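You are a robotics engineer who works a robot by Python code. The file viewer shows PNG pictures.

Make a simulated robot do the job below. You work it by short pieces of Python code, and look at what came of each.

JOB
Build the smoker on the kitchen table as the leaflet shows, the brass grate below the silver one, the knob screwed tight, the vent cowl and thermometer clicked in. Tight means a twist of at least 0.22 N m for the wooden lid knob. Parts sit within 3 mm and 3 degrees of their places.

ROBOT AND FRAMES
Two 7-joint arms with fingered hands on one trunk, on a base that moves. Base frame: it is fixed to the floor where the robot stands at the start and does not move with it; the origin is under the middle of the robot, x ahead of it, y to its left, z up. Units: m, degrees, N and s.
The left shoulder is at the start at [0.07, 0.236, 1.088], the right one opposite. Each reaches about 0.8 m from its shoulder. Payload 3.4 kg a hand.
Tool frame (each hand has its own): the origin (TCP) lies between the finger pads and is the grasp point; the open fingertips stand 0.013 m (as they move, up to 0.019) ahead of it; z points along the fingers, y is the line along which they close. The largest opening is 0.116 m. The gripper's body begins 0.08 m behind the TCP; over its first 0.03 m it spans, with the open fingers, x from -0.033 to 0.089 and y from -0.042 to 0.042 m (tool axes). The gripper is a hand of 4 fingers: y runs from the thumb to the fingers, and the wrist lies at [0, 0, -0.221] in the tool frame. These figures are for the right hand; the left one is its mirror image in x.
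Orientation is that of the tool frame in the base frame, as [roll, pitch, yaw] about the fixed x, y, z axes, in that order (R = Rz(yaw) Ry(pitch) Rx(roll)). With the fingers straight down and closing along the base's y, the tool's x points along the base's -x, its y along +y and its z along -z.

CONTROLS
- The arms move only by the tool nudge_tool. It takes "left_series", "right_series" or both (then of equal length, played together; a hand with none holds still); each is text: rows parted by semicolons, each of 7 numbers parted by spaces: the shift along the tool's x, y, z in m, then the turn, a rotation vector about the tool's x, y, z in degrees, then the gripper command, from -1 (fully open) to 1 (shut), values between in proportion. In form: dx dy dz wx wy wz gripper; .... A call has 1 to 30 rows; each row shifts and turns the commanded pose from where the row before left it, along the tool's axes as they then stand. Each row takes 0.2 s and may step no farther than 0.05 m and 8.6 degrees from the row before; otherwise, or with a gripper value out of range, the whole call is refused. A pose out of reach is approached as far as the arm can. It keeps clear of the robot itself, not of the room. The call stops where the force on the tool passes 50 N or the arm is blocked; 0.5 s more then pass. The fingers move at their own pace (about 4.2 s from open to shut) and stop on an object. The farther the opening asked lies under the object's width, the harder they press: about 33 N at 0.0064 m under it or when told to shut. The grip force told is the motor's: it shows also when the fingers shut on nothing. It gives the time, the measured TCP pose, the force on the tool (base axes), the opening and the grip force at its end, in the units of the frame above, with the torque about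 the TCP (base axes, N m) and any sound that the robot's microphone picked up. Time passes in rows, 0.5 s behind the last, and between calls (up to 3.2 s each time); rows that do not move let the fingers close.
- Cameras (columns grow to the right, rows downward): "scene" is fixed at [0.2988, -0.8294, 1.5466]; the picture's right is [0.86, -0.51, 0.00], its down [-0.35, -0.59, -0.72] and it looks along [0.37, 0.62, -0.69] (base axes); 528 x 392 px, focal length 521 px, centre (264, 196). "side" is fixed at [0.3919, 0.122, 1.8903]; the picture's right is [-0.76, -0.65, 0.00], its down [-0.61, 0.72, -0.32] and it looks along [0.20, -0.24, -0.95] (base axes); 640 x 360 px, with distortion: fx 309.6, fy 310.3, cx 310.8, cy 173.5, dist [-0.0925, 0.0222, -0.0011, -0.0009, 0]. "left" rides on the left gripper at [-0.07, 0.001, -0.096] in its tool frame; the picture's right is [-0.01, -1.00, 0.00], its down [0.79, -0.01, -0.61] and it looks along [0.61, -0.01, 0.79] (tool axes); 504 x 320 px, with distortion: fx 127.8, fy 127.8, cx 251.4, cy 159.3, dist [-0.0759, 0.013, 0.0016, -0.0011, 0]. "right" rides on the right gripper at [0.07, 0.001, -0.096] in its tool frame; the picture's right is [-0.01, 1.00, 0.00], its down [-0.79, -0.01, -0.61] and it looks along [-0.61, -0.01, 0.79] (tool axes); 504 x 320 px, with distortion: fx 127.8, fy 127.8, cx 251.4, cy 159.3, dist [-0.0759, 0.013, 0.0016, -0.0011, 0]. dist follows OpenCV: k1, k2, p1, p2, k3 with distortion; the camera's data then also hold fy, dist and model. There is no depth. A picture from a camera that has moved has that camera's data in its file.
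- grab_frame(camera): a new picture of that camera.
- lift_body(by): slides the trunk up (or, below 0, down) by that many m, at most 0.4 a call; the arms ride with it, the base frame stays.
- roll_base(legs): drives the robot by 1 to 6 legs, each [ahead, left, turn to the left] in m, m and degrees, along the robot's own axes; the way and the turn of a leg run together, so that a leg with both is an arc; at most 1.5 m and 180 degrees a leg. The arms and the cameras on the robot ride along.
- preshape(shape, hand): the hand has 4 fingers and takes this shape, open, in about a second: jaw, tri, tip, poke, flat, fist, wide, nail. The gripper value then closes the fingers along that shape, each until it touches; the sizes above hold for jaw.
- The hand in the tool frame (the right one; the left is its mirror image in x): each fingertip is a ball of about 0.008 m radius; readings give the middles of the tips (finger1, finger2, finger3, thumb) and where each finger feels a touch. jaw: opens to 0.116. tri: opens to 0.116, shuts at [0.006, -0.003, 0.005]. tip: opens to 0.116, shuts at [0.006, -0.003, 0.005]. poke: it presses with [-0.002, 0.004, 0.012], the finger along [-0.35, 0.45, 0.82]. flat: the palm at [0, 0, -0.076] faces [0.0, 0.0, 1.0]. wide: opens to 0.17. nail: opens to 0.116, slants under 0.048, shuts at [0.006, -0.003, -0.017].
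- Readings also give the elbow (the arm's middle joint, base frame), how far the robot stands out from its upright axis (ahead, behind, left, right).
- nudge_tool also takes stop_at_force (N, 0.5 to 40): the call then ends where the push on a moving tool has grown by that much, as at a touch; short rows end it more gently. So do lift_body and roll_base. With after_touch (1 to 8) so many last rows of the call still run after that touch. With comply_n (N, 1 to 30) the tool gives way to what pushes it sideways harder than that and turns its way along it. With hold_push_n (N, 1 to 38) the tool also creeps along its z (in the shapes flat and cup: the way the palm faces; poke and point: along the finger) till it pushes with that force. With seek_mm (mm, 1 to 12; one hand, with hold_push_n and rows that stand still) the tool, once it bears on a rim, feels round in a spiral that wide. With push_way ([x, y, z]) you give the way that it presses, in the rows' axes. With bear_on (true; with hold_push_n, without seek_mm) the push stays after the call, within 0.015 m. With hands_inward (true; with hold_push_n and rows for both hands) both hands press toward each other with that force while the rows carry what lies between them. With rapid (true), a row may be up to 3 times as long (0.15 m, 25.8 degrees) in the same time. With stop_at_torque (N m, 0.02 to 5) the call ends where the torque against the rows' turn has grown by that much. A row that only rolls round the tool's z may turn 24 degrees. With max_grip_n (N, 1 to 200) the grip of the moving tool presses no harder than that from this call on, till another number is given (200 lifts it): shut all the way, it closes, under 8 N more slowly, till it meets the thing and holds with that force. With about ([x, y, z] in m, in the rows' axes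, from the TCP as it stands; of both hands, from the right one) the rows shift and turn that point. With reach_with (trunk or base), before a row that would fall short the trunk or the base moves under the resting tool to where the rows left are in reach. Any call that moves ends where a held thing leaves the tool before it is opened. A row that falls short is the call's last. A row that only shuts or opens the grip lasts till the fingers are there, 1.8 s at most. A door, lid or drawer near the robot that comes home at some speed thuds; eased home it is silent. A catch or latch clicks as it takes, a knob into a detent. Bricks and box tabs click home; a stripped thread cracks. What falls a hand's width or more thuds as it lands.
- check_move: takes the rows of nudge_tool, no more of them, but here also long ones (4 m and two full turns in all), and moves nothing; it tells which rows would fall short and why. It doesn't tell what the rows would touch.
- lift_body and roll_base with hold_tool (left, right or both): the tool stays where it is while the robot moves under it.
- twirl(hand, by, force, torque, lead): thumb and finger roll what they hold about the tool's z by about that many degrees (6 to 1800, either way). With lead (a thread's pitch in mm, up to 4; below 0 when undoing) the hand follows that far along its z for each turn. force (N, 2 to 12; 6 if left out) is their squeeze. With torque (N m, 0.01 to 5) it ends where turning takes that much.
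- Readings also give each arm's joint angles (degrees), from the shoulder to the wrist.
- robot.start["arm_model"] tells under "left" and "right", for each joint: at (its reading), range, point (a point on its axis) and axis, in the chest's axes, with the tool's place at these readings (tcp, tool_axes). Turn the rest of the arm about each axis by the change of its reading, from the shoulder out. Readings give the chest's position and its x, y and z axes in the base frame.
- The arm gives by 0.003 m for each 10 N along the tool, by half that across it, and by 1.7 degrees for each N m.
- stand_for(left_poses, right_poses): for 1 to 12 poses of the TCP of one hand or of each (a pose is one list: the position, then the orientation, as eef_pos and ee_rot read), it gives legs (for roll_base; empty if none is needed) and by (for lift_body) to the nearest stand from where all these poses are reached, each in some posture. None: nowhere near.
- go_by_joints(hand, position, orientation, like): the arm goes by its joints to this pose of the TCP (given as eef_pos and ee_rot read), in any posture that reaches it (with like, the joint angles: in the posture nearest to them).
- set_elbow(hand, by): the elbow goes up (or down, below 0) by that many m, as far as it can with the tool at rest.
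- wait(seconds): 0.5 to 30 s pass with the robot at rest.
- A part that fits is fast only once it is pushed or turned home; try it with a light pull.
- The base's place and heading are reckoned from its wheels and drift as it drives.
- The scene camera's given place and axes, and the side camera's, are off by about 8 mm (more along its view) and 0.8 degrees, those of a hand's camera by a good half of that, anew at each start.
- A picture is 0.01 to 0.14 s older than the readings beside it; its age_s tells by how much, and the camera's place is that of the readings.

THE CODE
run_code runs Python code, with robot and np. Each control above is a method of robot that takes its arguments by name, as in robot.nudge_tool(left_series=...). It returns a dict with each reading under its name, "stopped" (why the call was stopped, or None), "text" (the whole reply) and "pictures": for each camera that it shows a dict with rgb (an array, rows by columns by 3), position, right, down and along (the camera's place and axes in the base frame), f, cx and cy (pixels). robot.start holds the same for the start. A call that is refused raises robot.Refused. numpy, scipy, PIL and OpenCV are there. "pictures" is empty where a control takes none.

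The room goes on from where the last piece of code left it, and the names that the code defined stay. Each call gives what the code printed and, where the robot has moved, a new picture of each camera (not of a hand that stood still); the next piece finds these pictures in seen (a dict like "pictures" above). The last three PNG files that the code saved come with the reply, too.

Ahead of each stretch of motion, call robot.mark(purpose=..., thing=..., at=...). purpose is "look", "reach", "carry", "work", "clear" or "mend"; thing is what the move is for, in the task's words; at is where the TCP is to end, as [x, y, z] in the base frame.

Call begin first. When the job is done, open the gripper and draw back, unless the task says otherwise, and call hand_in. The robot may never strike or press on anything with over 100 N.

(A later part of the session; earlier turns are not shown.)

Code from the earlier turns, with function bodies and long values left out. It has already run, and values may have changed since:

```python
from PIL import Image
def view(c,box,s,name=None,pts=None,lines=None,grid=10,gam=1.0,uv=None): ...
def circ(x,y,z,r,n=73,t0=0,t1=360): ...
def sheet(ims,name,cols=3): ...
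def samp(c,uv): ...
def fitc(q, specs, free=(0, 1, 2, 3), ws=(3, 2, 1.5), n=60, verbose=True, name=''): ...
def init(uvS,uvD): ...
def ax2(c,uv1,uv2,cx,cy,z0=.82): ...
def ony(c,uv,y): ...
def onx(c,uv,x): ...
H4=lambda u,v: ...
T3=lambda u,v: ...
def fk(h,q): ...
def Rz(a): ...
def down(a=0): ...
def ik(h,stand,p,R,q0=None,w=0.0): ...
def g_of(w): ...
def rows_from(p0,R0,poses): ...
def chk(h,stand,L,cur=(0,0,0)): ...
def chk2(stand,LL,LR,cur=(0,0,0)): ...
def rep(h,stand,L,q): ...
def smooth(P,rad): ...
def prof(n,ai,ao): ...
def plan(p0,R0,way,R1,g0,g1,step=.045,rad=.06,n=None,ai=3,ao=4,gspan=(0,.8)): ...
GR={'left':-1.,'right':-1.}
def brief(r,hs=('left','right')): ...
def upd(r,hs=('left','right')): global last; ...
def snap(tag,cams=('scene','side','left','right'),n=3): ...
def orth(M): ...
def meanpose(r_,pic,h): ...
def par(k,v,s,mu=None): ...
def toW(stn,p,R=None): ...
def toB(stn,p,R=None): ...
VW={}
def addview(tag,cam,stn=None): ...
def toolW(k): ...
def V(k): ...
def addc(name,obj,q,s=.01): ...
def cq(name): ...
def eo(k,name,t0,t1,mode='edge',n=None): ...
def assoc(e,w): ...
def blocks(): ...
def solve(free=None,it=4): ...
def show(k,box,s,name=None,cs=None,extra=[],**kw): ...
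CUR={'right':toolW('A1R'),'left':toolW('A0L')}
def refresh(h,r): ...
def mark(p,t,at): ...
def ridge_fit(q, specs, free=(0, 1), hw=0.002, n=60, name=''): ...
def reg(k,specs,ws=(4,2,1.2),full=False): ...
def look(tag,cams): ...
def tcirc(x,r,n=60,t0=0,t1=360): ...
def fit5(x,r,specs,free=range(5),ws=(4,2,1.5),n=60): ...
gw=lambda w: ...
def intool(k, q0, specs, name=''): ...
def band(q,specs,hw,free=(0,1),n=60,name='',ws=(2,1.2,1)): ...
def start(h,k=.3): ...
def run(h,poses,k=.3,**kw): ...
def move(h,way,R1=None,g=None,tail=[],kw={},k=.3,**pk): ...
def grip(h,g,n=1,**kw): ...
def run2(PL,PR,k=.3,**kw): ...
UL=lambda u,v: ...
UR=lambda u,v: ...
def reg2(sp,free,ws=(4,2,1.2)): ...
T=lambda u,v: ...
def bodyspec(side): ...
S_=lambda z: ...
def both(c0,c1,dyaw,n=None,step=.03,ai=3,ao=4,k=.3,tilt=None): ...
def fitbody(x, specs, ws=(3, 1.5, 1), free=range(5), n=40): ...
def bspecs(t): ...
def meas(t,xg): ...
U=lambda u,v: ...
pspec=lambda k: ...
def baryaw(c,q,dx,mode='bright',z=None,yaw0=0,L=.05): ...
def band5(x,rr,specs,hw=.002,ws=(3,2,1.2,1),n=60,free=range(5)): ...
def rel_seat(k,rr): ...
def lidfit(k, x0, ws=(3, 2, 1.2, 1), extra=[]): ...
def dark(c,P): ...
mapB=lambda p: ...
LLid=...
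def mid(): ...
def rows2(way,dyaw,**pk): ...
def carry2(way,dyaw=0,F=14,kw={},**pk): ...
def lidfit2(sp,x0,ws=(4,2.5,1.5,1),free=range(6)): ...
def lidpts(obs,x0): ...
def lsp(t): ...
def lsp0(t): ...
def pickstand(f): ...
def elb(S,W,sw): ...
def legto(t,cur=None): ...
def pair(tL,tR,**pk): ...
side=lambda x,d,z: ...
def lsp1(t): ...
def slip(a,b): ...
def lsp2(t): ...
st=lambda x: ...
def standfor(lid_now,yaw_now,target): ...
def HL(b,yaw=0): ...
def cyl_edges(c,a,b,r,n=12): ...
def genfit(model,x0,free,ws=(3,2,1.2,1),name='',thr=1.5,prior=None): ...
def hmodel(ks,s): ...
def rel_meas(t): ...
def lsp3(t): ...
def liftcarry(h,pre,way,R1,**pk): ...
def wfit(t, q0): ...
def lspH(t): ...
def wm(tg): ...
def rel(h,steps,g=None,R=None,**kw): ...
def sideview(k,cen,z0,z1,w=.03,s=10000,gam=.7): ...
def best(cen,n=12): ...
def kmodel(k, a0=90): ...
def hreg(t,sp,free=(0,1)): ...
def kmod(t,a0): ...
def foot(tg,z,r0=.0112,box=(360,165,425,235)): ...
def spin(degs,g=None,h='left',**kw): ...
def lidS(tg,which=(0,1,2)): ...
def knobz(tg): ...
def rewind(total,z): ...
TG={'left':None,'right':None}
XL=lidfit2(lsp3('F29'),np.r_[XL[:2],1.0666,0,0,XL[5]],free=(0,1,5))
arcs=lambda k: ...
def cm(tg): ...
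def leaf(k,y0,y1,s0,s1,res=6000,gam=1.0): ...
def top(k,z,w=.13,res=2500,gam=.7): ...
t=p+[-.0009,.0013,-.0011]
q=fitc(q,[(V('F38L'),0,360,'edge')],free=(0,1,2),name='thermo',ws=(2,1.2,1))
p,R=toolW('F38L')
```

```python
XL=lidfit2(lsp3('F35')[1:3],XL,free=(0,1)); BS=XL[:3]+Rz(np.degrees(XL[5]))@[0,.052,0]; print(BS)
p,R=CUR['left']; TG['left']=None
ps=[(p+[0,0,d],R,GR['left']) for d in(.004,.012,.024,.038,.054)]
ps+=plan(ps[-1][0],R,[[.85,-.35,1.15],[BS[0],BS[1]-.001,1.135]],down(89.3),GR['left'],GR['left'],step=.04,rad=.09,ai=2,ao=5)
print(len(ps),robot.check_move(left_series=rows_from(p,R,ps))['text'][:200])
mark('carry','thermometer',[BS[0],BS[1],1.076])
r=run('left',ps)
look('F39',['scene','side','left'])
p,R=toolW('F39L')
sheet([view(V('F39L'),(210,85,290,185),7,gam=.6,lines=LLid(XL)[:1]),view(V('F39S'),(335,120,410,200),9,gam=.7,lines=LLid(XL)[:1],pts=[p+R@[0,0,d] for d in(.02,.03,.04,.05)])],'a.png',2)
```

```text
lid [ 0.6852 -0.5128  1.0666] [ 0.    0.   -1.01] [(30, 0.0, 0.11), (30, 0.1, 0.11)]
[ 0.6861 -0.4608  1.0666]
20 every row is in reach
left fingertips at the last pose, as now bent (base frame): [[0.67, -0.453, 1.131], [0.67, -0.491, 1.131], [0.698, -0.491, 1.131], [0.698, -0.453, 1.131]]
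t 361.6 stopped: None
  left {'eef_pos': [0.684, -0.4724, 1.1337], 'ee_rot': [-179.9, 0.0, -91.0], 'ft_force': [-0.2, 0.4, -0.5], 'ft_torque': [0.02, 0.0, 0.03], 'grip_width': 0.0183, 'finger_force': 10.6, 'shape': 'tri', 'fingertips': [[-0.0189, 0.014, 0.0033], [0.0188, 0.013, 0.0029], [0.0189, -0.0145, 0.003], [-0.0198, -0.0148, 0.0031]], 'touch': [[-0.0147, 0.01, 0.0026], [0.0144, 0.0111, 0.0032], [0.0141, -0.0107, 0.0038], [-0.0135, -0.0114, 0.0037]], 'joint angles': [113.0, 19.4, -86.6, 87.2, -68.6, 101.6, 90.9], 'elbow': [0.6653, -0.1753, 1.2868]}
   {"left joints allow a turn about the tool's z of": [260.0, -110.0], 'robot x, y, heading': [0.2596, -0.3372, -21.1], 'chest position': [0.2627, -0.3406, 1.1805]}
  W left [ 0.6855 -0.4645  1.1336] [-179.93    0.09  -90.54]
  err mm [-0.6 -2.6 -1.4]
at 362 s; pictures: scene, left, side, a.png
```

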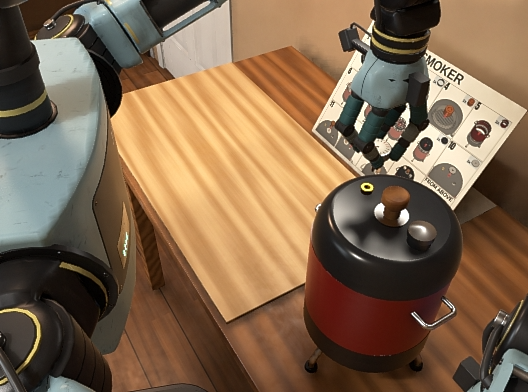

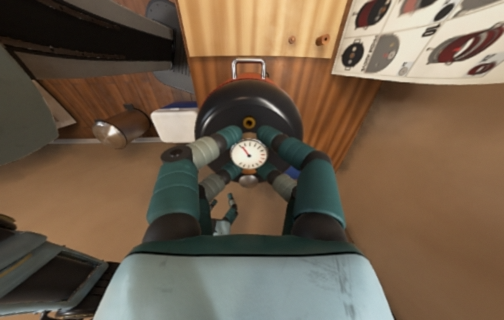

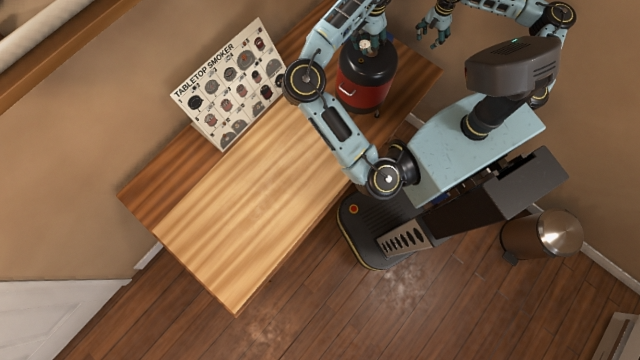

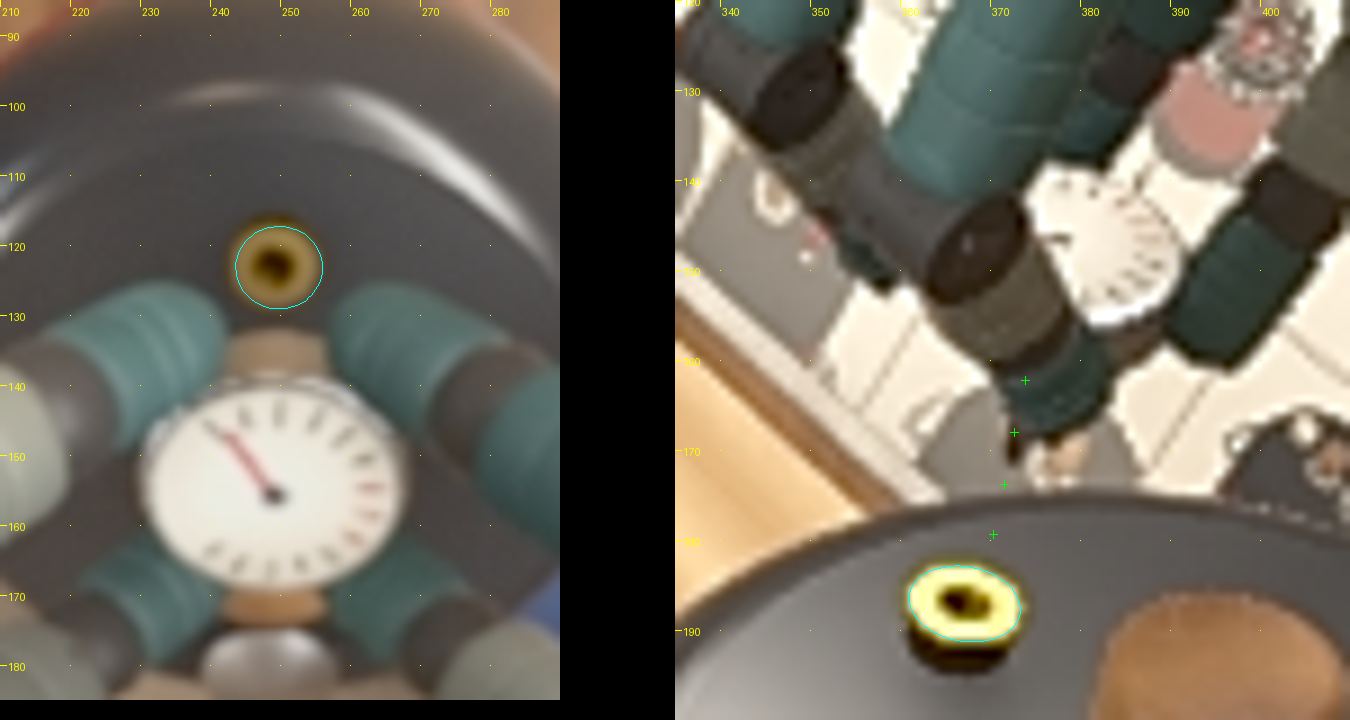

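```python
def tm(tg):
    p,R=toolW(tg+'L'); q=fitc([*(p+R@[-.0004,-.0004,-.0026]),.0162],[(V(tg+'L'),0,360,'edge')],free=(0,1),name='dial',ws=(1.5,1)); print(R.T@(q[:3]-p))
    b=fitc([*BS,.0086],[(V(tg+'L'),-20,200,'edge')],free=(0,1),name='socket'); print('hand: socket-dial',b[:2]-q[:2])
    sheet([view(V(tg+'L'),(210,95,290,185),7,gam=.6,lines=[circ(*q),circ(*b)]),view(V(tg+'S'),(340,145,400,205),11,gam=.7,lines=[circ(*BS,.0083),np.array([BS,BS+[0,0,.04]])],pts=[p+R@[0,0,.037]])],'a.png',2); return b[:2]-q[:2]
d=tm('F39'); d=np.r_[d,0]
r=rel('left',[d*.4+[0,0,-.005],d*.8+[0,0,-.013],d*.9+[0,0,-.021],d*.9+[0,0,-.025]])
look('F40',['scene','left']); d=tm('F40')
```

```text
dial [ 0.6858 -0.4642  1.1362  0.0162] n 58 mad 0.16
[-0.0003 -0.0004 -0.0026]
socket [ 0.6851 -0.4612  1.0666  0.0086] n 60 mad 0.11
hand: socket-dial [-0.0007  0.003 ]
t 363.5 stopped: None
  left {'eef_pos': [0.6842, -0.4697, 1.1084], 'ee_rot': [-179.9, -0.1, -90.9], 'ft_force': [-0.1, 0.5, -0.3], 'ft_torque': [-0.01, 0.0, 0.03], 'grip_width': 0.0183, 'finger_force': 9.7, 'shape': 'tri', 'fingertips': [[-0.0189, 0.014, 0.0033], [0.0188, 0.013, 0.0029], [0.0189, -0.0145, 0.003], [-0.0198, -0.0148, 0.0031]], 'touch': [[-0.0143, 0.0106, 0.0033], [0.0138, 0.0114, 0.0025], [0.0136, -0.0105, 0.0041], [-0.0137, -0.011, 0.0032]], 'joint angles': [110.8, 21.0, -87.9, 90.7, -70.4, 98.9, 91.8], 'elbow': [0.6683, -0.1656, 1.2733]}
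   {"left joints allow a turn about the tool's z of": [260.0, -110.0], 'robot x, y, heading': [0.2596, -0.3372, -21.1], 'chest position': [0.2627, -0.3406, 1.1805]}
  W left [ 0.6862 -0.4621  1.1085] [-179.93   -0.07  -90.43]
  err mm [ 1.4 -0.3 -0.1]
dial [ 0.6866 -0.4618  1.1111  0.0162] n 58 mad 0.14
[-0.0003 -0.0004 -0.0026]
socket [ 0.6857 -0.4612  1.0666  0.0086] n 58 mad 0.15
hand: socket-dial [-0.0009  0.0006]
at 364 s; pictures: scene, left, side, a.png
```

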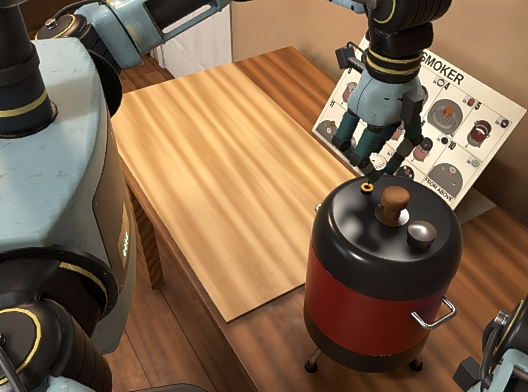

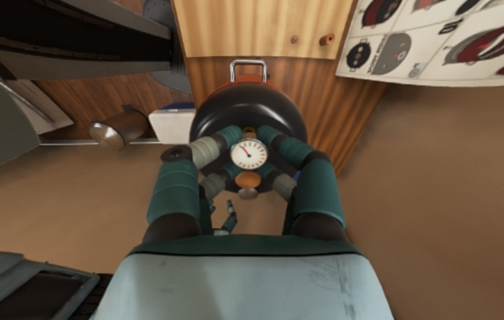

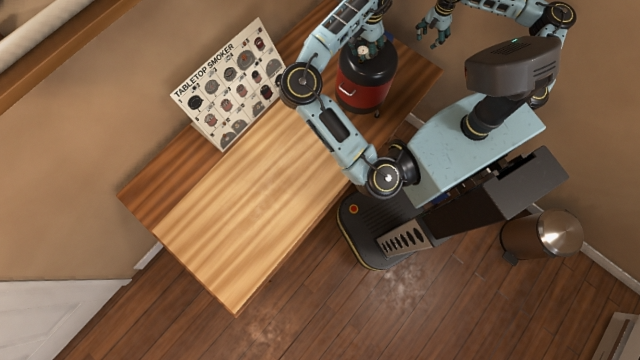

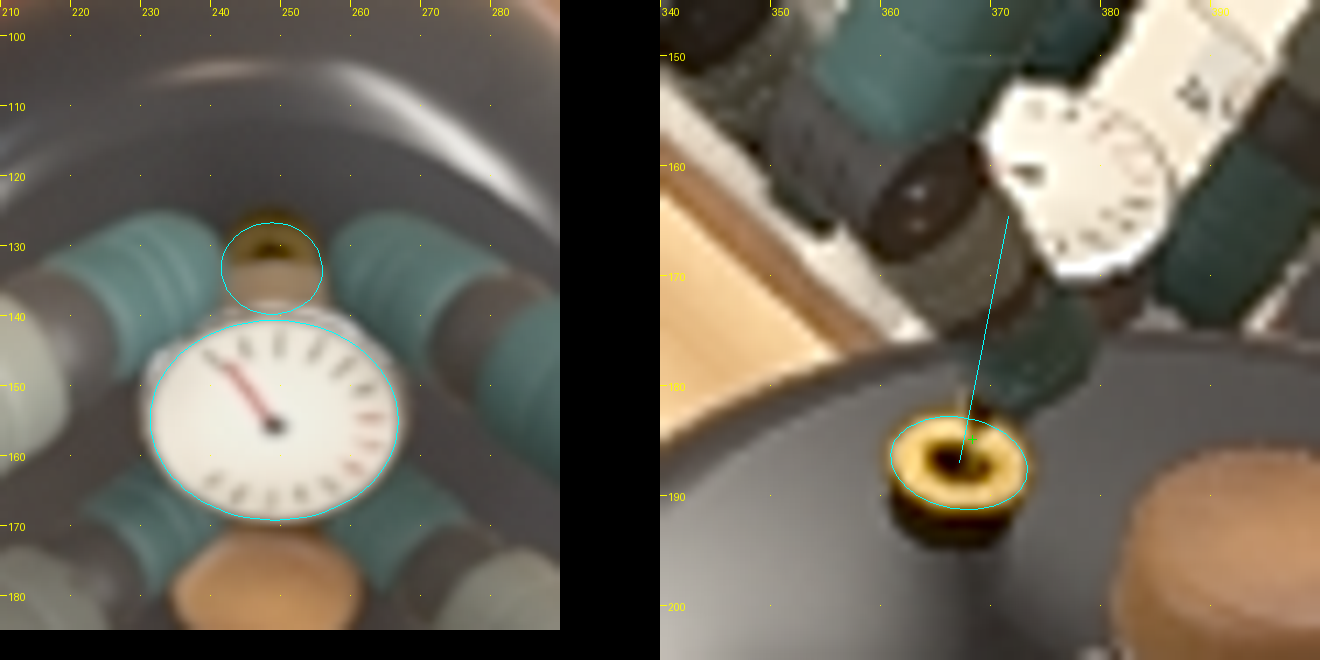

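```python
dx,dy=-.0009,.0007
r=rel('left',[(dx,dy,-.001),(dx,dy,-.003),(dx,dy,-.006),(dx,dy,-.010),(dx,dy,-.014),(dx,dy,-.019),(dx,dy,-.024)],stop_at_force=4)
if not r['stopped']:
    mark('work','thermometer',[BS[0],BS[1],1.075])
    r=rel('left',[(0,0,0)]*8,hold_push_n=8,max_grip_n=16); print({k:v for k,v in r.items() if 'hear' in k})
look('F41',['scene','left'])
p,R=toolW('F41L'); q=fitc([*(p+R@[-.0004,-.0004,-.0026]),.0162],[(V('F41L'),0,360,'edge')],free=(0,1,2),name='dial',ws=(2,1.5,1)); print(R.T@(q[:3]-p))
sheet([view(V('F41L'),(200,105,300,225),5,gam=.6,lines=[circ(*q)]),view(V('F41S'),(335,150,405,215),10,gam=.7,lines=[circ(*BS,.0083)])],'a.png',2)
```

```text
t 365.9 stopped: stopped in row 7 (left hand): the force on the tool changed by as much as was asked; the commanded pose now lies on the row's line, as far along as the tool got
  left {'eef_pos': [0.6832, -0.4679, 1.0862], 'ee_rot': [-179.9, -0.1, -90.9], 'ft_force': [1.1, -1.6, -1.2], 'ft_torque': [-0.02, -0.03, -0.02], 'grip_width': 0.0181, 'finger_force': 9.8, 'shape': 'tri', 'fingertips': [[-0.0187, 0.0134, 0.0028], [0.0188, 0.013, 0.0029], [0.0189, -0.0145, 0.003], [-0.0198, -0.0148, 0.0031]], 'touch': [[-0.0138, 0.0098, 0.003], [0.0138, 0.0109, 0.003], [0.0144, -0.01, 0.0027], [-0.0141, -0.0105, 0.0037]], 'joint angles': [108.9, 22.1, -89.1, 93.6, -72.1, 96.5, 92.9], 'elbow': [0.6723, -0.1619, 1.2646]}
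   {"left joints allow a turn about the tool's z of": [260.0, -80.0], 'robot x, y, heading': [0.2596, -0.3372, -21.1], 'chest position': [0.263, -0.3411, 1.1804], 'stopped in row 7 (left hand)': "the force on the tool changed by as much as was asked; the commanded pose now lies on the row's line, as far along as the tool got"}
  W left [ 0.6845 -0.4604  1.0858] [-179.97   -0.03  -90.46]
  err mm [-0.8  1.   1.3]
dial [ 0.6848 -0.46    1.0886  0.0162] n 56 mad 0.1
[-0.0004 -0.0003 -0.0027]
at 366 s; pictures: scene, left, side, a.png
```

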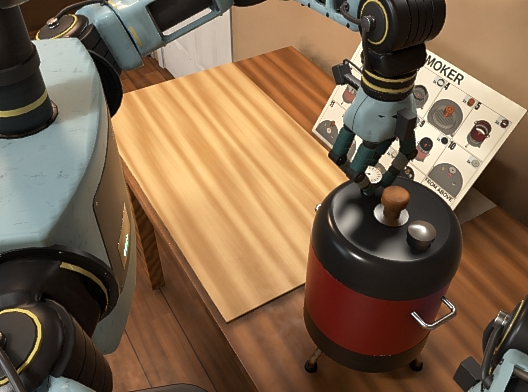

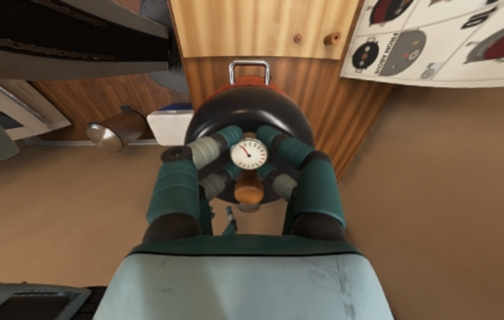

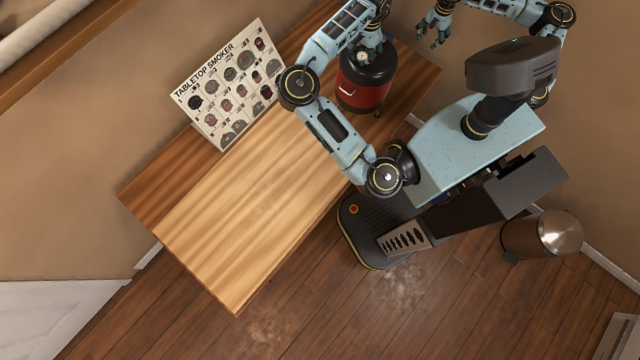

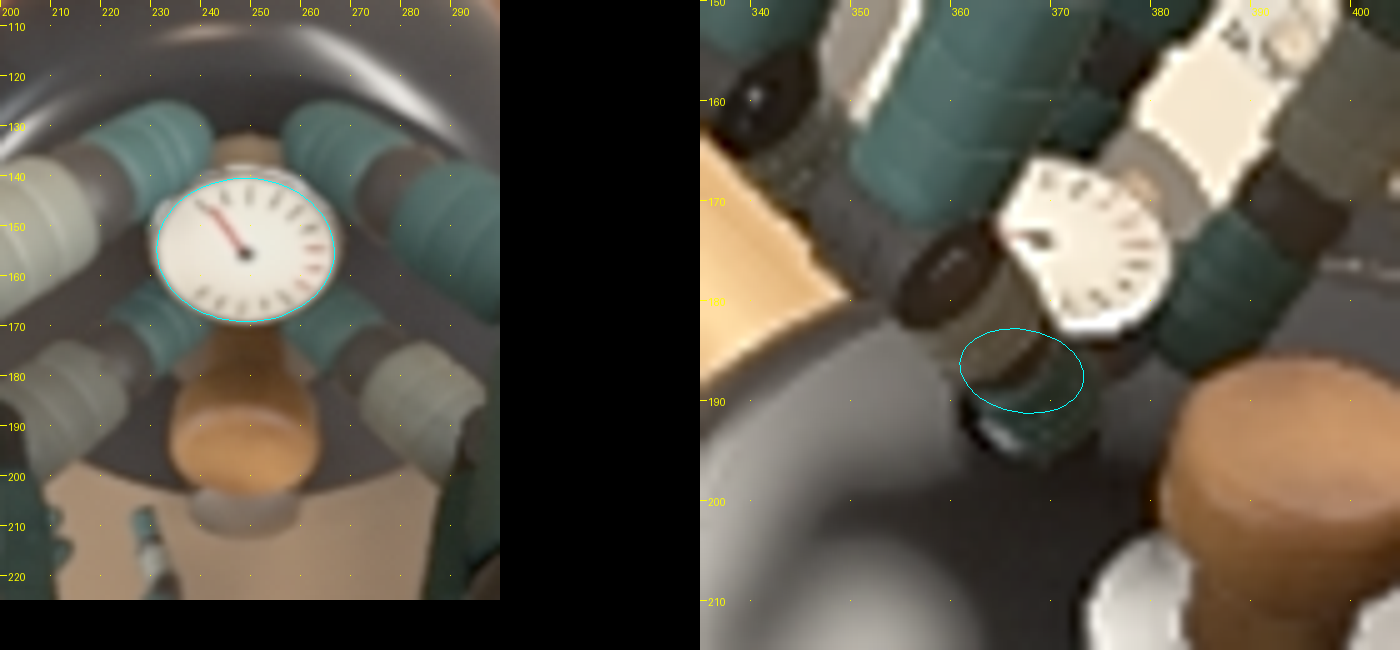

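```python
mark('work','thermometer',[BS[0],BS[1],1.075])
r=rel('left',[(.0007,-.0009,0)]*8,hold_push_n=8,max_grip_n=16); print({k:v for k,v in r.items() if 'hear' in k})
look('F42',['scene','left'])
p,R=toolW('F42L'); q=fitc([*(p+R@[-.0004,-.0004,-.003]),.0162],[(V('F42L'),0,360,'edge')],free=(0,1,2),name='dial',ws=(2,1.5,1)); print(R.T@(q[:3]-p))
```

```text
t 367.6 stopped: None
  left {'eef_pos': [0.6819, -0.4679, 1.0835], 'ee_rot': [-179.9, -0.1, -90.9], 'ft_force': [0.0, -0.8, 7.0], 'mean force': [-0.29, -0.2, 6.38], 'ft_torque': [-0.02, -0.01, -0.04], 'grip_width': 0.0192, 'finger_force': 15.7, 'shape': 'tri', 'fingertips': [[-0.0181, 0.0121, 0.003], [0.0191, 0.0127, 0.0034], [0.019, -0.0126, 0.0027], [-0.0189, -0.0115, 0.0021]], 'touch': [[-0.0146, 0.0086, 0.0024], [0.0139, 0.0098, 0.0027], [0.0148, -0.0096, 0.003], [-0.0154, -0.0097, 0.0032]], 'joint angles': [108.5, 22.0, -89.4, 93.5, -72.4, 96.2, 92.8], 'elbow': [0.6703, -0.1661, 1.265]}
   {"left joints allow a turn about the tool's z of": [260.0, -80.0], 'robot x, y, heading': [0.2596, -0.3372, -21.1], 'chest position': [0.2633, -0.3424, 1.1801]}
  W left [ 0.6834 -0.4598  1.0837] [-179.92   -0.02  -90.44]
  err mm [-1.8  1.4 -2.2]
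{}
dial [ 0.6841 -0.4598  1.0869  0.0162] n 60 mad 0.1
[-0.0001 -0.0007 -0.0032]
at 368 s; pictures: scene, side
```

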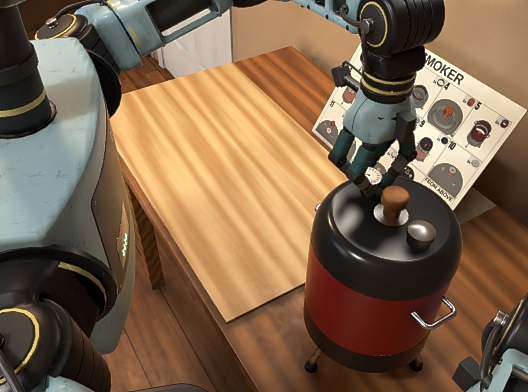

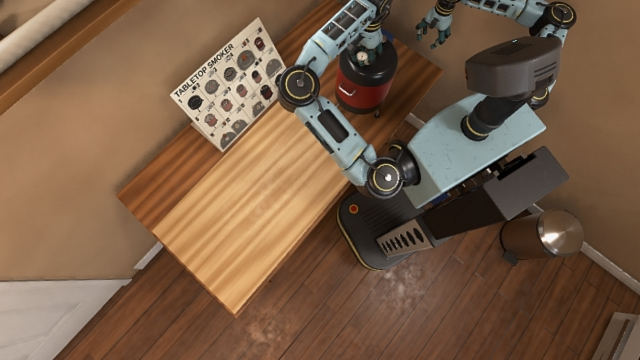

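```python
for tg in('F35','F39','F40','F41','F42'):
    cS=V(tg+'S'); print(tg,'cowl',fitc([.6844,-.565,1.078,.017],[(cS,-60,140,'edge')],free=(0,1),verbose=False)[:2],'knob',fitc([*XL[:2],1.096,.016],[(cS,-50,60,'edge')],free=(0,1),verbose=False)[:2],'washer',fitc([*XL[:2],1.0615,.0221],[(cS,170,300,'edge')],free=(0,1),verbose=False)[:2])
for tg,z in(('F40',1.1111),('F41',1.0886),('F42',1.0869)):
    cS=V(tg+'S'); p,R=toolW(tg+'L'); uv0=cS.proj(np.r_[p[:2],z+.0005]).ravel(); u,v=np.meshgrid(np.arange(-2.5,2.6,.25)+uv0[0]+.7,np.arange(-2,2.1,.25)+uv0[1]); I=samp(cS,np.stack([u,v],-1))[...,0]; w=np.clip(I.min()+45-I,0,None); uv=(float((u*w).sum()/w.sum()),float((v*w).sum()/w.sum()))
    print(tg,'hub',np.round(uv,1),cS.onz(uv,z+.0005),'TCP',p)
print(BS)
sheet([view(V('F42S'),(335,150,425,235),8,gam=.6,lines=[circ(*BS,.0083),np.array([BS,BS+[0,0,.0208]])]),leaf('F37L',-.15,-.26,-.005,.10),view(V('F42D'),(345,30,395,85),12,gam=.6,lines=[np.array([BS,BS+[0,0,.0208]])]),leaf('F35L',-.15,-.26,-.005,.10)],'a.png',2)
```

```text
F35 cowl [ 0.6855 -0.5644] knob [ 0.6855 -0.5128] washer [ 0.685  -0.5131]
F39 cowl [ 0.6857 -0.5645] knob [ 0.6856 -0.5129] washer [ 0.6851 -0.5131]
F40 cowl [ 0.6856 -0.5644] knob [ 0.6855 -0.5129] washer [ 0.6852 -0.5131]
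F41 cowl [ 0.6856 -0.5641] knob [ 0.6853 -0.5126] washer [ 0.6847 -0.5128]
F42 cowl [ 0.6855 -0.5637] knob [ 0.6852 -0.5122] washer [ 0.6847 -0.5124]
F40 hub [371.4 163.7] [ 0.6827 -0.4634  1.1116] TCP [ 0.6862 -0.4621  1.1085]
F41 hub [367.6 175.8] [ 0.6822 -0.4612  1.0891] TCP [ 0.6845 -0.4604  1.0858]
F42 hub [365.9 177.6] [ 0.6795 -0.4614  1.0874] TCP [ 0.6834 -0.4598  1.0837]
[ 0.6861 -0.4608  1.0666]
Traceback (most recent call last):
  File "code153", line 8, in <module>
    sheet([view(V('F42S'),(335,150,425,235),8,gam=.6,lines=[circ(*BS,.0083),np.array([BS,BS+[0,0,.0208]])]),leaf('F37L',-.15,-.26,-.005,.10),view(V('F42D'),(345,30,395,85),12,gam=.6,lines=[np.array([BS,BS+[0,0,.0208]])]),leaf('F35L',-.15,-.26,-.005,.10)],'a.png',2)
                                                                                                                                                  ~^^^^^^^^
  File "code19", line 34, in V
    v=VW[k]; c=v['cam']
      ~~^^^
KeyError: 'F42D'
at 368 s; pictures: none, as the robot has not moved
```

```python
look('F43',['scene','side','left','right'])
sheet([view(V('F43S'),(345,155,395,205),13,gam=.6,lines=[circ(*BS,.0083),np.array([BS,BS+[0,0,.0208]]),circ(BS[0],BS[1],1.0869,.0162)]),leaf('F37L',-.15,-.26,-.005,.10),view(V('F43D'),(345,35,385,75),16,gam=.6,lines=[circ(BS[0],BS[1],1.0869,.0162)]),leaf('F35L',-.15,-.26,-.005,.10)],'a.png',2)
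```

```text
at 368 s; pictures: a.png
```

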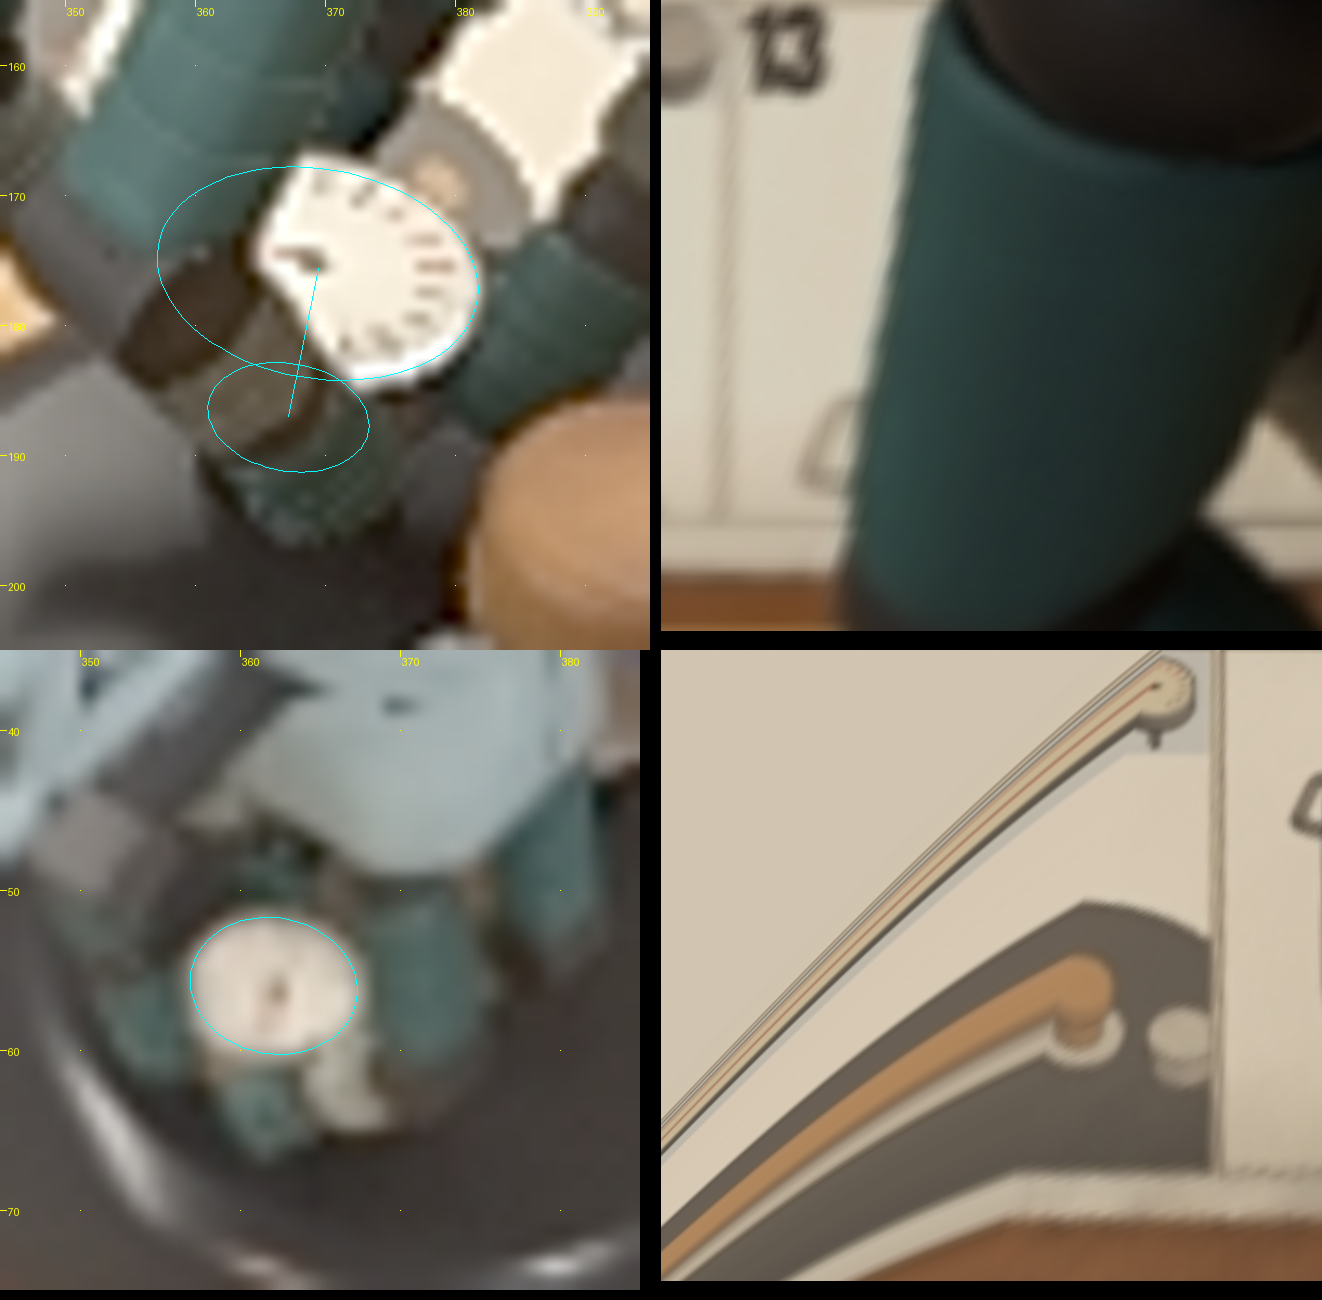

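```python
r=rel('left',[(0,0,.001),(.0005,-.0003,.001),(.001,-.0006,.001),(.0014,-.0008,.001)]+[(.0014,-.0008,.001)]*3,hold_push_n=4); print({k:v for k,v in r.items() if 'hear' in k})
look('F44',['scene','side','left'])
p,R=toolW('F44L'); q=fitc([*(p+R@[-.0004,-.0004,-.003]),.0162],[(V('F44L'),0,360,'edge')],free=(0,1,2),name='dial',ws=(2,1.5,1)); print(R.T@(q[:3]-p))
```

```text
t 369.2 stopped: None
  left {'eef_pos': [0.6826, -0.4692, 1.0838], 'ee_rot': [180.0, 0.0, -90.9], 'ft_force': [-2.0, 0.8, 3.6], 'mean force': [-2.57, 1.19, 3.1], 'ft_torque': [0.03, 0.05, 0.01], 'grip_width': 0.0191, 'finger_force': 15.9, 'shape': 'tri', 'fingertips': [[-0.0181, 0.0121, 0.003], [0.0191, 0.0127, 0.0034], [0.019, -0.0126, 0.0027], [-0.0189, -0.0115, 0.0021]], 'touch': [[-0.0155, 0.0088, 0.0028], [0.015, 0.0089, 0.0029], [0.0155, -0.0108, 0.0038], [-0.0147, -0.0099, 0.0032]], 'joint angles': [108.5, 21.8, -89.4, 93.1, -72.3, 96.3, 92.5], 'elbow': [0.6719, -0.1664, 1.2635]}
   {"left joints allow a turn about the tool's z of": [260.0, -80.0], 'robot x, y, heading': [0.2596, -0.3372, -21.1], 'chest position': [0.2632, -0.3422, 1.1801]}
  W left [ 0.6845 -0.461   1.0835] [179.9    0.03 -90.49]
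  err mm [-0.3 -0.3 -1.1]
{}
dial [ 0.6852 -0.4609  1.0865  0.0162] n 59 mad 0.1
[-0.0001 -0.0007 -0.0029]
at 369 s; pictures: scene, side
```

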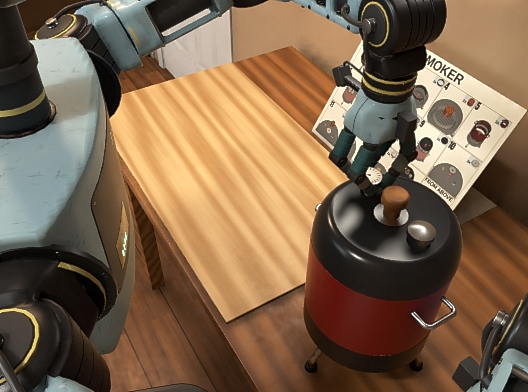

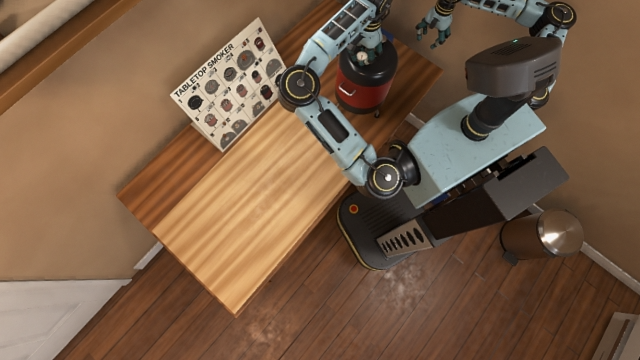

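```python
sheet([leaf(k,-.265,-.325,.055,.105,12000) for k in('F36L','F35L')],'a.png',2)
```

```text
at 369 s; pictures: a.png
```

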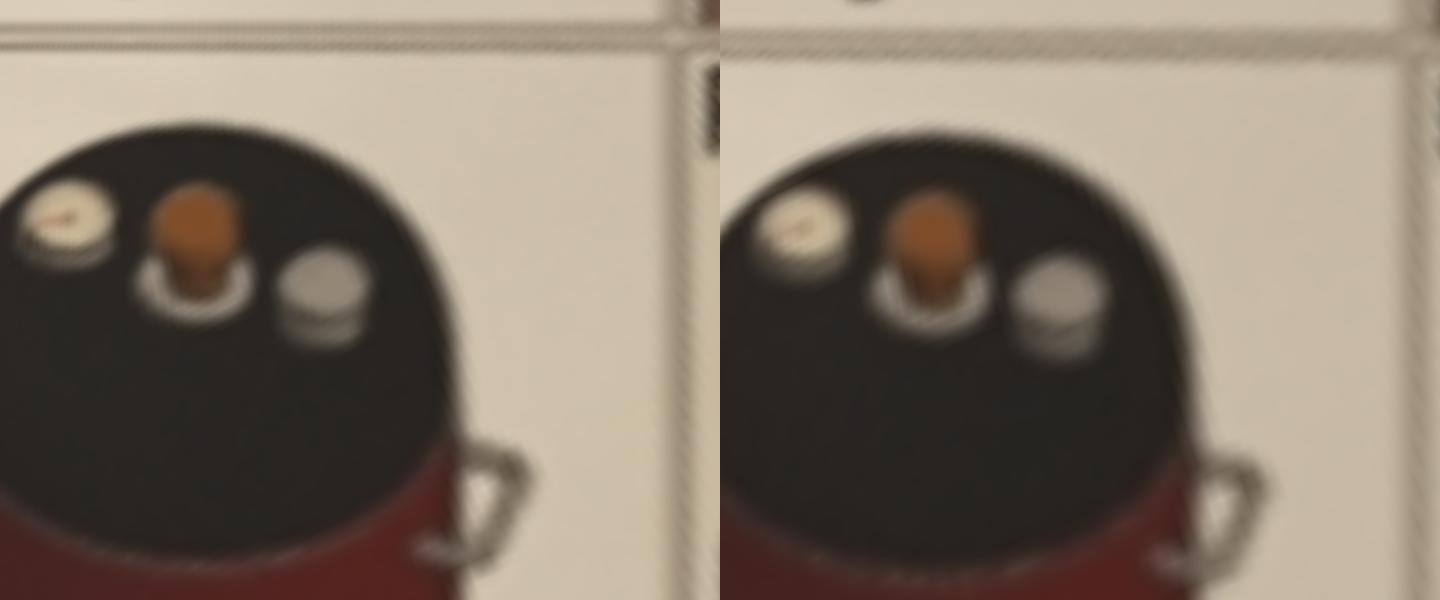

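```python
r=rel('left',[(-.001,.0006,0)]*8,hold_push_n=14,max_grip_n=27); print({k:v for k,v in r.items() if 'hear' in k})
look('F45',['scene','side','left'])
p,R=toolW('F45L'); q=fitc([*(p+R@[-.0004,-.0004,-.004]),.0162],[(V('F45L'),0,360,'edge')],free=(0,1,2),name='dial',ws=(2,1.5,1)); print(R.T@(q[:3]-p))
sheet([view(V('F45L'),(200,105,300,225),5,gam=.6,lines=[circ(*q)]),view(V('F45S'),(335,150,405,215),10,gam=.7,lines=[circ(*BS,.0083)])],'a.png',2)
```

```text
t 371.2 stopped: None
  left {'eef_pos': [0.6827, -0.4683, 1.0741], 'ee_rot': [180.0, -0.1, -90.9], 'ft_force': [-1.1, 0.7, 5.5], 'mean force': [-1.19, 0.56, 5.99], 'ft_torque': [0.03, 0.06, 0.02], 'grip_width': 0.0191, 'finger_force': 27.2, 'shape': 'tri', 'fingertips': [[-0.0193, 0.0122, 0.0021], [0.0185, 0.0116, 0.0027], [0.0193, -0.012, 0.002], [-0.0192, -0.0111, 0.0008]], 'touch': [[-0.0142, 0.0091, 0.003], [0.0138, 0.0093, 0.0019], [0.014, -0.0095, 0.0037], [-0.0156, -0.0088, 0.002]], 'joint angles': [107.7, 22.1, -89.9, 94.1, -73.2, 95.3, 93.0], 'elbow': [0.6715, -0.163, 1.2606]}
   {"left joints allow a turn about the tool's z of": [260.0, -80.0], 'robot x, y, heading': [0.2596, -0.3372, -21.1], 'chest position': [0.2634, -0.3422, 1.1801], 'heard': 'snap'}
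  W left [ 0.6841 -0.4598  1.0743] [179.98  -0.06 -90.48]
  err mm [ 0.6  0.6 -9.2]
{'heard': 'snap'}
dial [ 0.685  -0.4595  1.0778  0.0162] n 60 mad 0.1
[-0.0004 -0.0009 -0.0036]
at 371 s; pictures: scene, left, side, a.png
```

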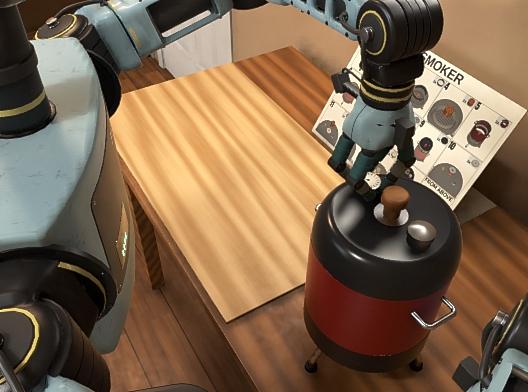

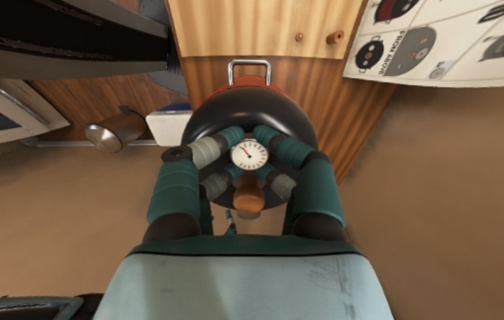

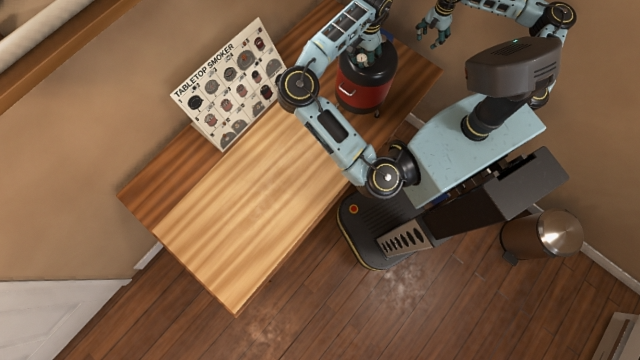

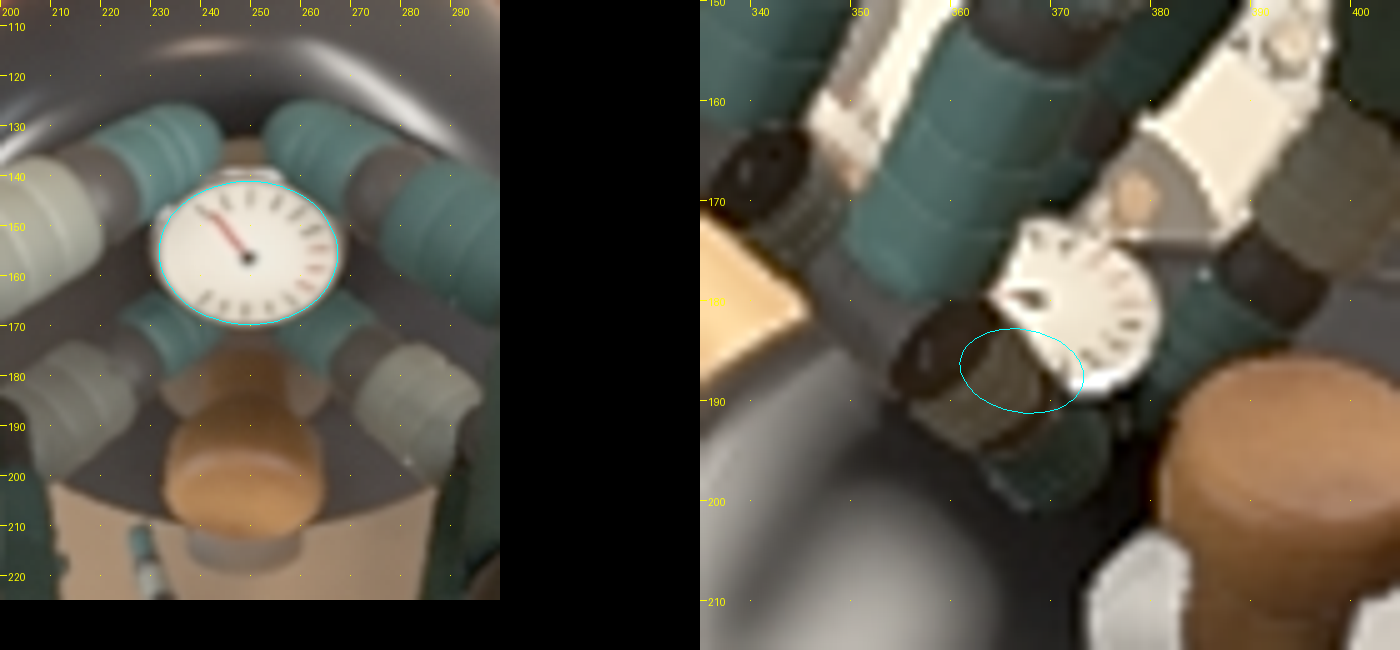

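```python
r=rel('left',[(-.0001,0,.001),(-.0002,0,.002),(-.0003,0,.003)]+[(-.0003,0,.003)]*3)
fz=r['left_mean force'][2]; print('pull',fz)
if fz<-1.5:
    mark('clear','thermometer',[.66,-.27,1.13])
    r=rel('left',[(0,0,-.0012)]*3,g=g_of(.034))
    p=CUR['left'][0]; TG['left']=None
    r=move('left',[[p[0],p[1]+.003,1.13],[.66,-.27,1.13]],down(90),g=g_of(.07),rad=.03,ai=4,ao=4,step=.035,gspan=(.3,1))
look('G0',['scene','side','left','right'])
```

```text
t 372.5 stopped: None
  left {'eef_pos': [0.683, -0.4683, 1.0743], 'ee_rot': [180.0, -0.1, -90.9], 'ft_force': [-1.0, 0.9, -1.2], 'mean force': [-1.13, 0.44, -0.22], 'ft_torque': [0.02, -0.01, -0.03], 'grip_width': 0.0188, 'finger_force': 27.1, 'shape': 'tri', 'fingertips': [[-0.0193, 0.0122, 0.0021], [0.0185, 0.0116, 0.0027], [0.0193, -0.012, 0.002], [-0.0192, -0.0111, 0.0008]], 'touch': [[-0.0148, 0.008, 0.0032], [0.0137, 0.0096, 0.0019], [0.0139, -0.0101, 0.0034], [-0.0162, -0.0091, 0.0022]], 'joint angles': [107.7, 22.1, -89.9, 94.2, -73.1, 95.4, 93.1], 'elbow': [0.6715, -0.163, 1.2606]}
   {"left joints allow a turn about the tool's z of": [260.0, -80.0], 'robot x, y, heading': [0.2596, -0.3372, -21.1], 'chest position': [0.2636, -0.3415, 1.1793]}
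  W left [ 0.6844 -0.4598  1.0745] [179.97  -0.02 -90.49]
  err mm [ 0.6 -0.  -2.8]
pull -0.22
at 373 s; pictures: scene, side
```

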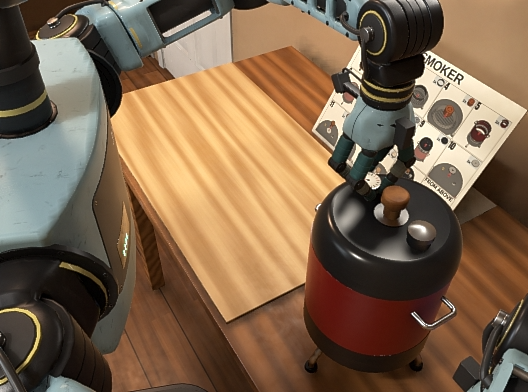

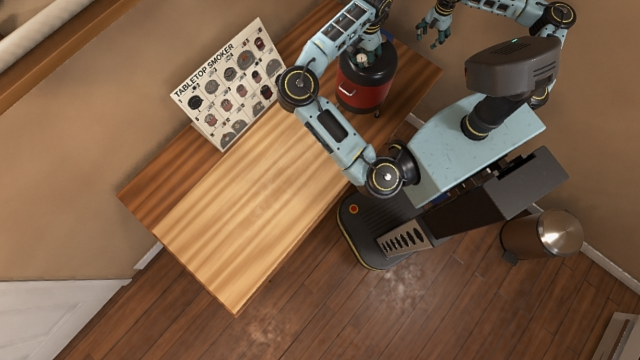

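```python
r=rel('left',[(-.0002,0,.0013)]*4)
fz=r['left_mean force'][2]; print('pull',fz)
if fz<-1.5:
    mark('clear','thermometer',[.66,-.27,1.13])
    r=rel('left',[(0,0,-.0011)]*3,g=g_of(.034))
    p=CUR['left'][0]; TG['left']=None
    r=move('left',[[p[0],p[1]+.003,1.13],[.66,-.27,1.13]],down(90),g=g_of(.07),rad=.03,ai=4,ao=4,step=.035,gspan=(.3,1))
look('G1',['scene','side','left','right'])
```

```text
t 373.4 stopped: None
  left {'eef_pos': [0.683, -0.4683, 1.0743], 'ee_rot': [180.0, -0.1, -90.9], 'ft_force': [-0.9, 0.3, -2.5], 'mean force': [-0.6, 0.4, -1.88], 'ft_torque': [0.0, 0.0, 0.0], 'grip_width': 0.0188, 'finger_force': 26.9, 'shape': 'tri', 'fingertips': [[-0.0193, 0.0122, 0.0021], [0.0185, 0.0116, 0.0027], [0.0193, -0.012, 0.002], [-0.0192, -0.0111, 0.0008]], 'touch': [[-0.0152, 0.0087, 0.0038], [0.0143, 0.0094, 0.0018], [0.0139, -0.0105, 0.0034], [-0.0165, -0.0093, 0.0021]], 'joint angles': [107.7, 22.1, -89.9, 94.2, -73.1, 95.3, 93.1], 'elbow': [0.6715, -0.163, 1.2606]}
   {"left joints allow a turn about the tool's z of": [260.0, -80.0], 'robot x, y, heading': [0.2596, -0.3372, -21.1], 'chest position': [0.2636, -0.3415, 1.1794]}
  W left [ 0.6844 -0.4598  1.0745] [179.97  -0.03 -90.48]
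  err mm [ 0.2 -0.  -1.3]
pull -1.88
t 374.6 stopped: None
  left {'eef_pos': [0.6832, -0.4684, 1.0742], 'ee_rot': [-179.9, -0.1, -90.9], 'ft_force': [-0.7, 0.1, -0.2], 'mean force': [-0.07, 0.07, 0.1], 'ft_torque': [0.02, 0.0, 0.0], 'grip_width': 0.0335, 'finger_force': 0.0, 'shape': 'tri', 'fingertips': [[-0.0188, 0.0256, 0.0057], [0.0188, 0.0259, 0.0052], [0.0189, -0.0249, 0.0051], [-0.0184, -0.0247, 0.005]], 'joint angles': [107.7, 22.1, -89.9, 94.2, -73.2, 95.3, 93.1], 'elbow': [0.6715, -0.163, 1.2606]}
   {"left joints allow a turn about the tool's z of": [260.0, -80.0], 'robot x, y, heading': [0.2596, -0.3372, -21.1], 'chest position': [0.2636, -0.3415, 1.1794]}
  W left [ 0.6846 -0.4599  1.0744] [-179.96   -0.03  -90.48]
  err mm [ 0.2 -0.1  1. ]
t 378.0 stopped: None
  left {'eef_pos': [0.6606, -0.2807, 1.1282], 'ee_rot': [180.0, 0.1, -90.4], 'ft_force': [0.6, 0.3, -0.2], 'ft_torque': [0.02, 0.02, 0.02], 'grip_width': 0.0704, 'finger_force': 0.1, 'shape': 'tri', 'fingertips': [[-0.0187, 0.0428, 0.005], [0.0183, 0.0428, 0.0047], [0.0189, -0.0434, 0.0052], [-0.018, -0.041, 0.0057]], 'joint angles': [113.1, 59.1, -80.6, 122.5, -63.5, 107.4, 89.2], 'elbow': [0.6285, 0.0056, 1.2478]}
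   {"left joints allow a turn about the tool's z of": [260.0, -90.0], 'robot x, y, heading': [0.2596, -0.3372, -21.1], 'chest position': [0.2639, -0.3402, 1.1786]}
  W left [ 0.6617 -0.2726  1.1279] [-179.97    0.15  -90.06]
  err mm [ 1.7 -2.6 -2.1]
at 378 s; pictures: scene, left, side
```

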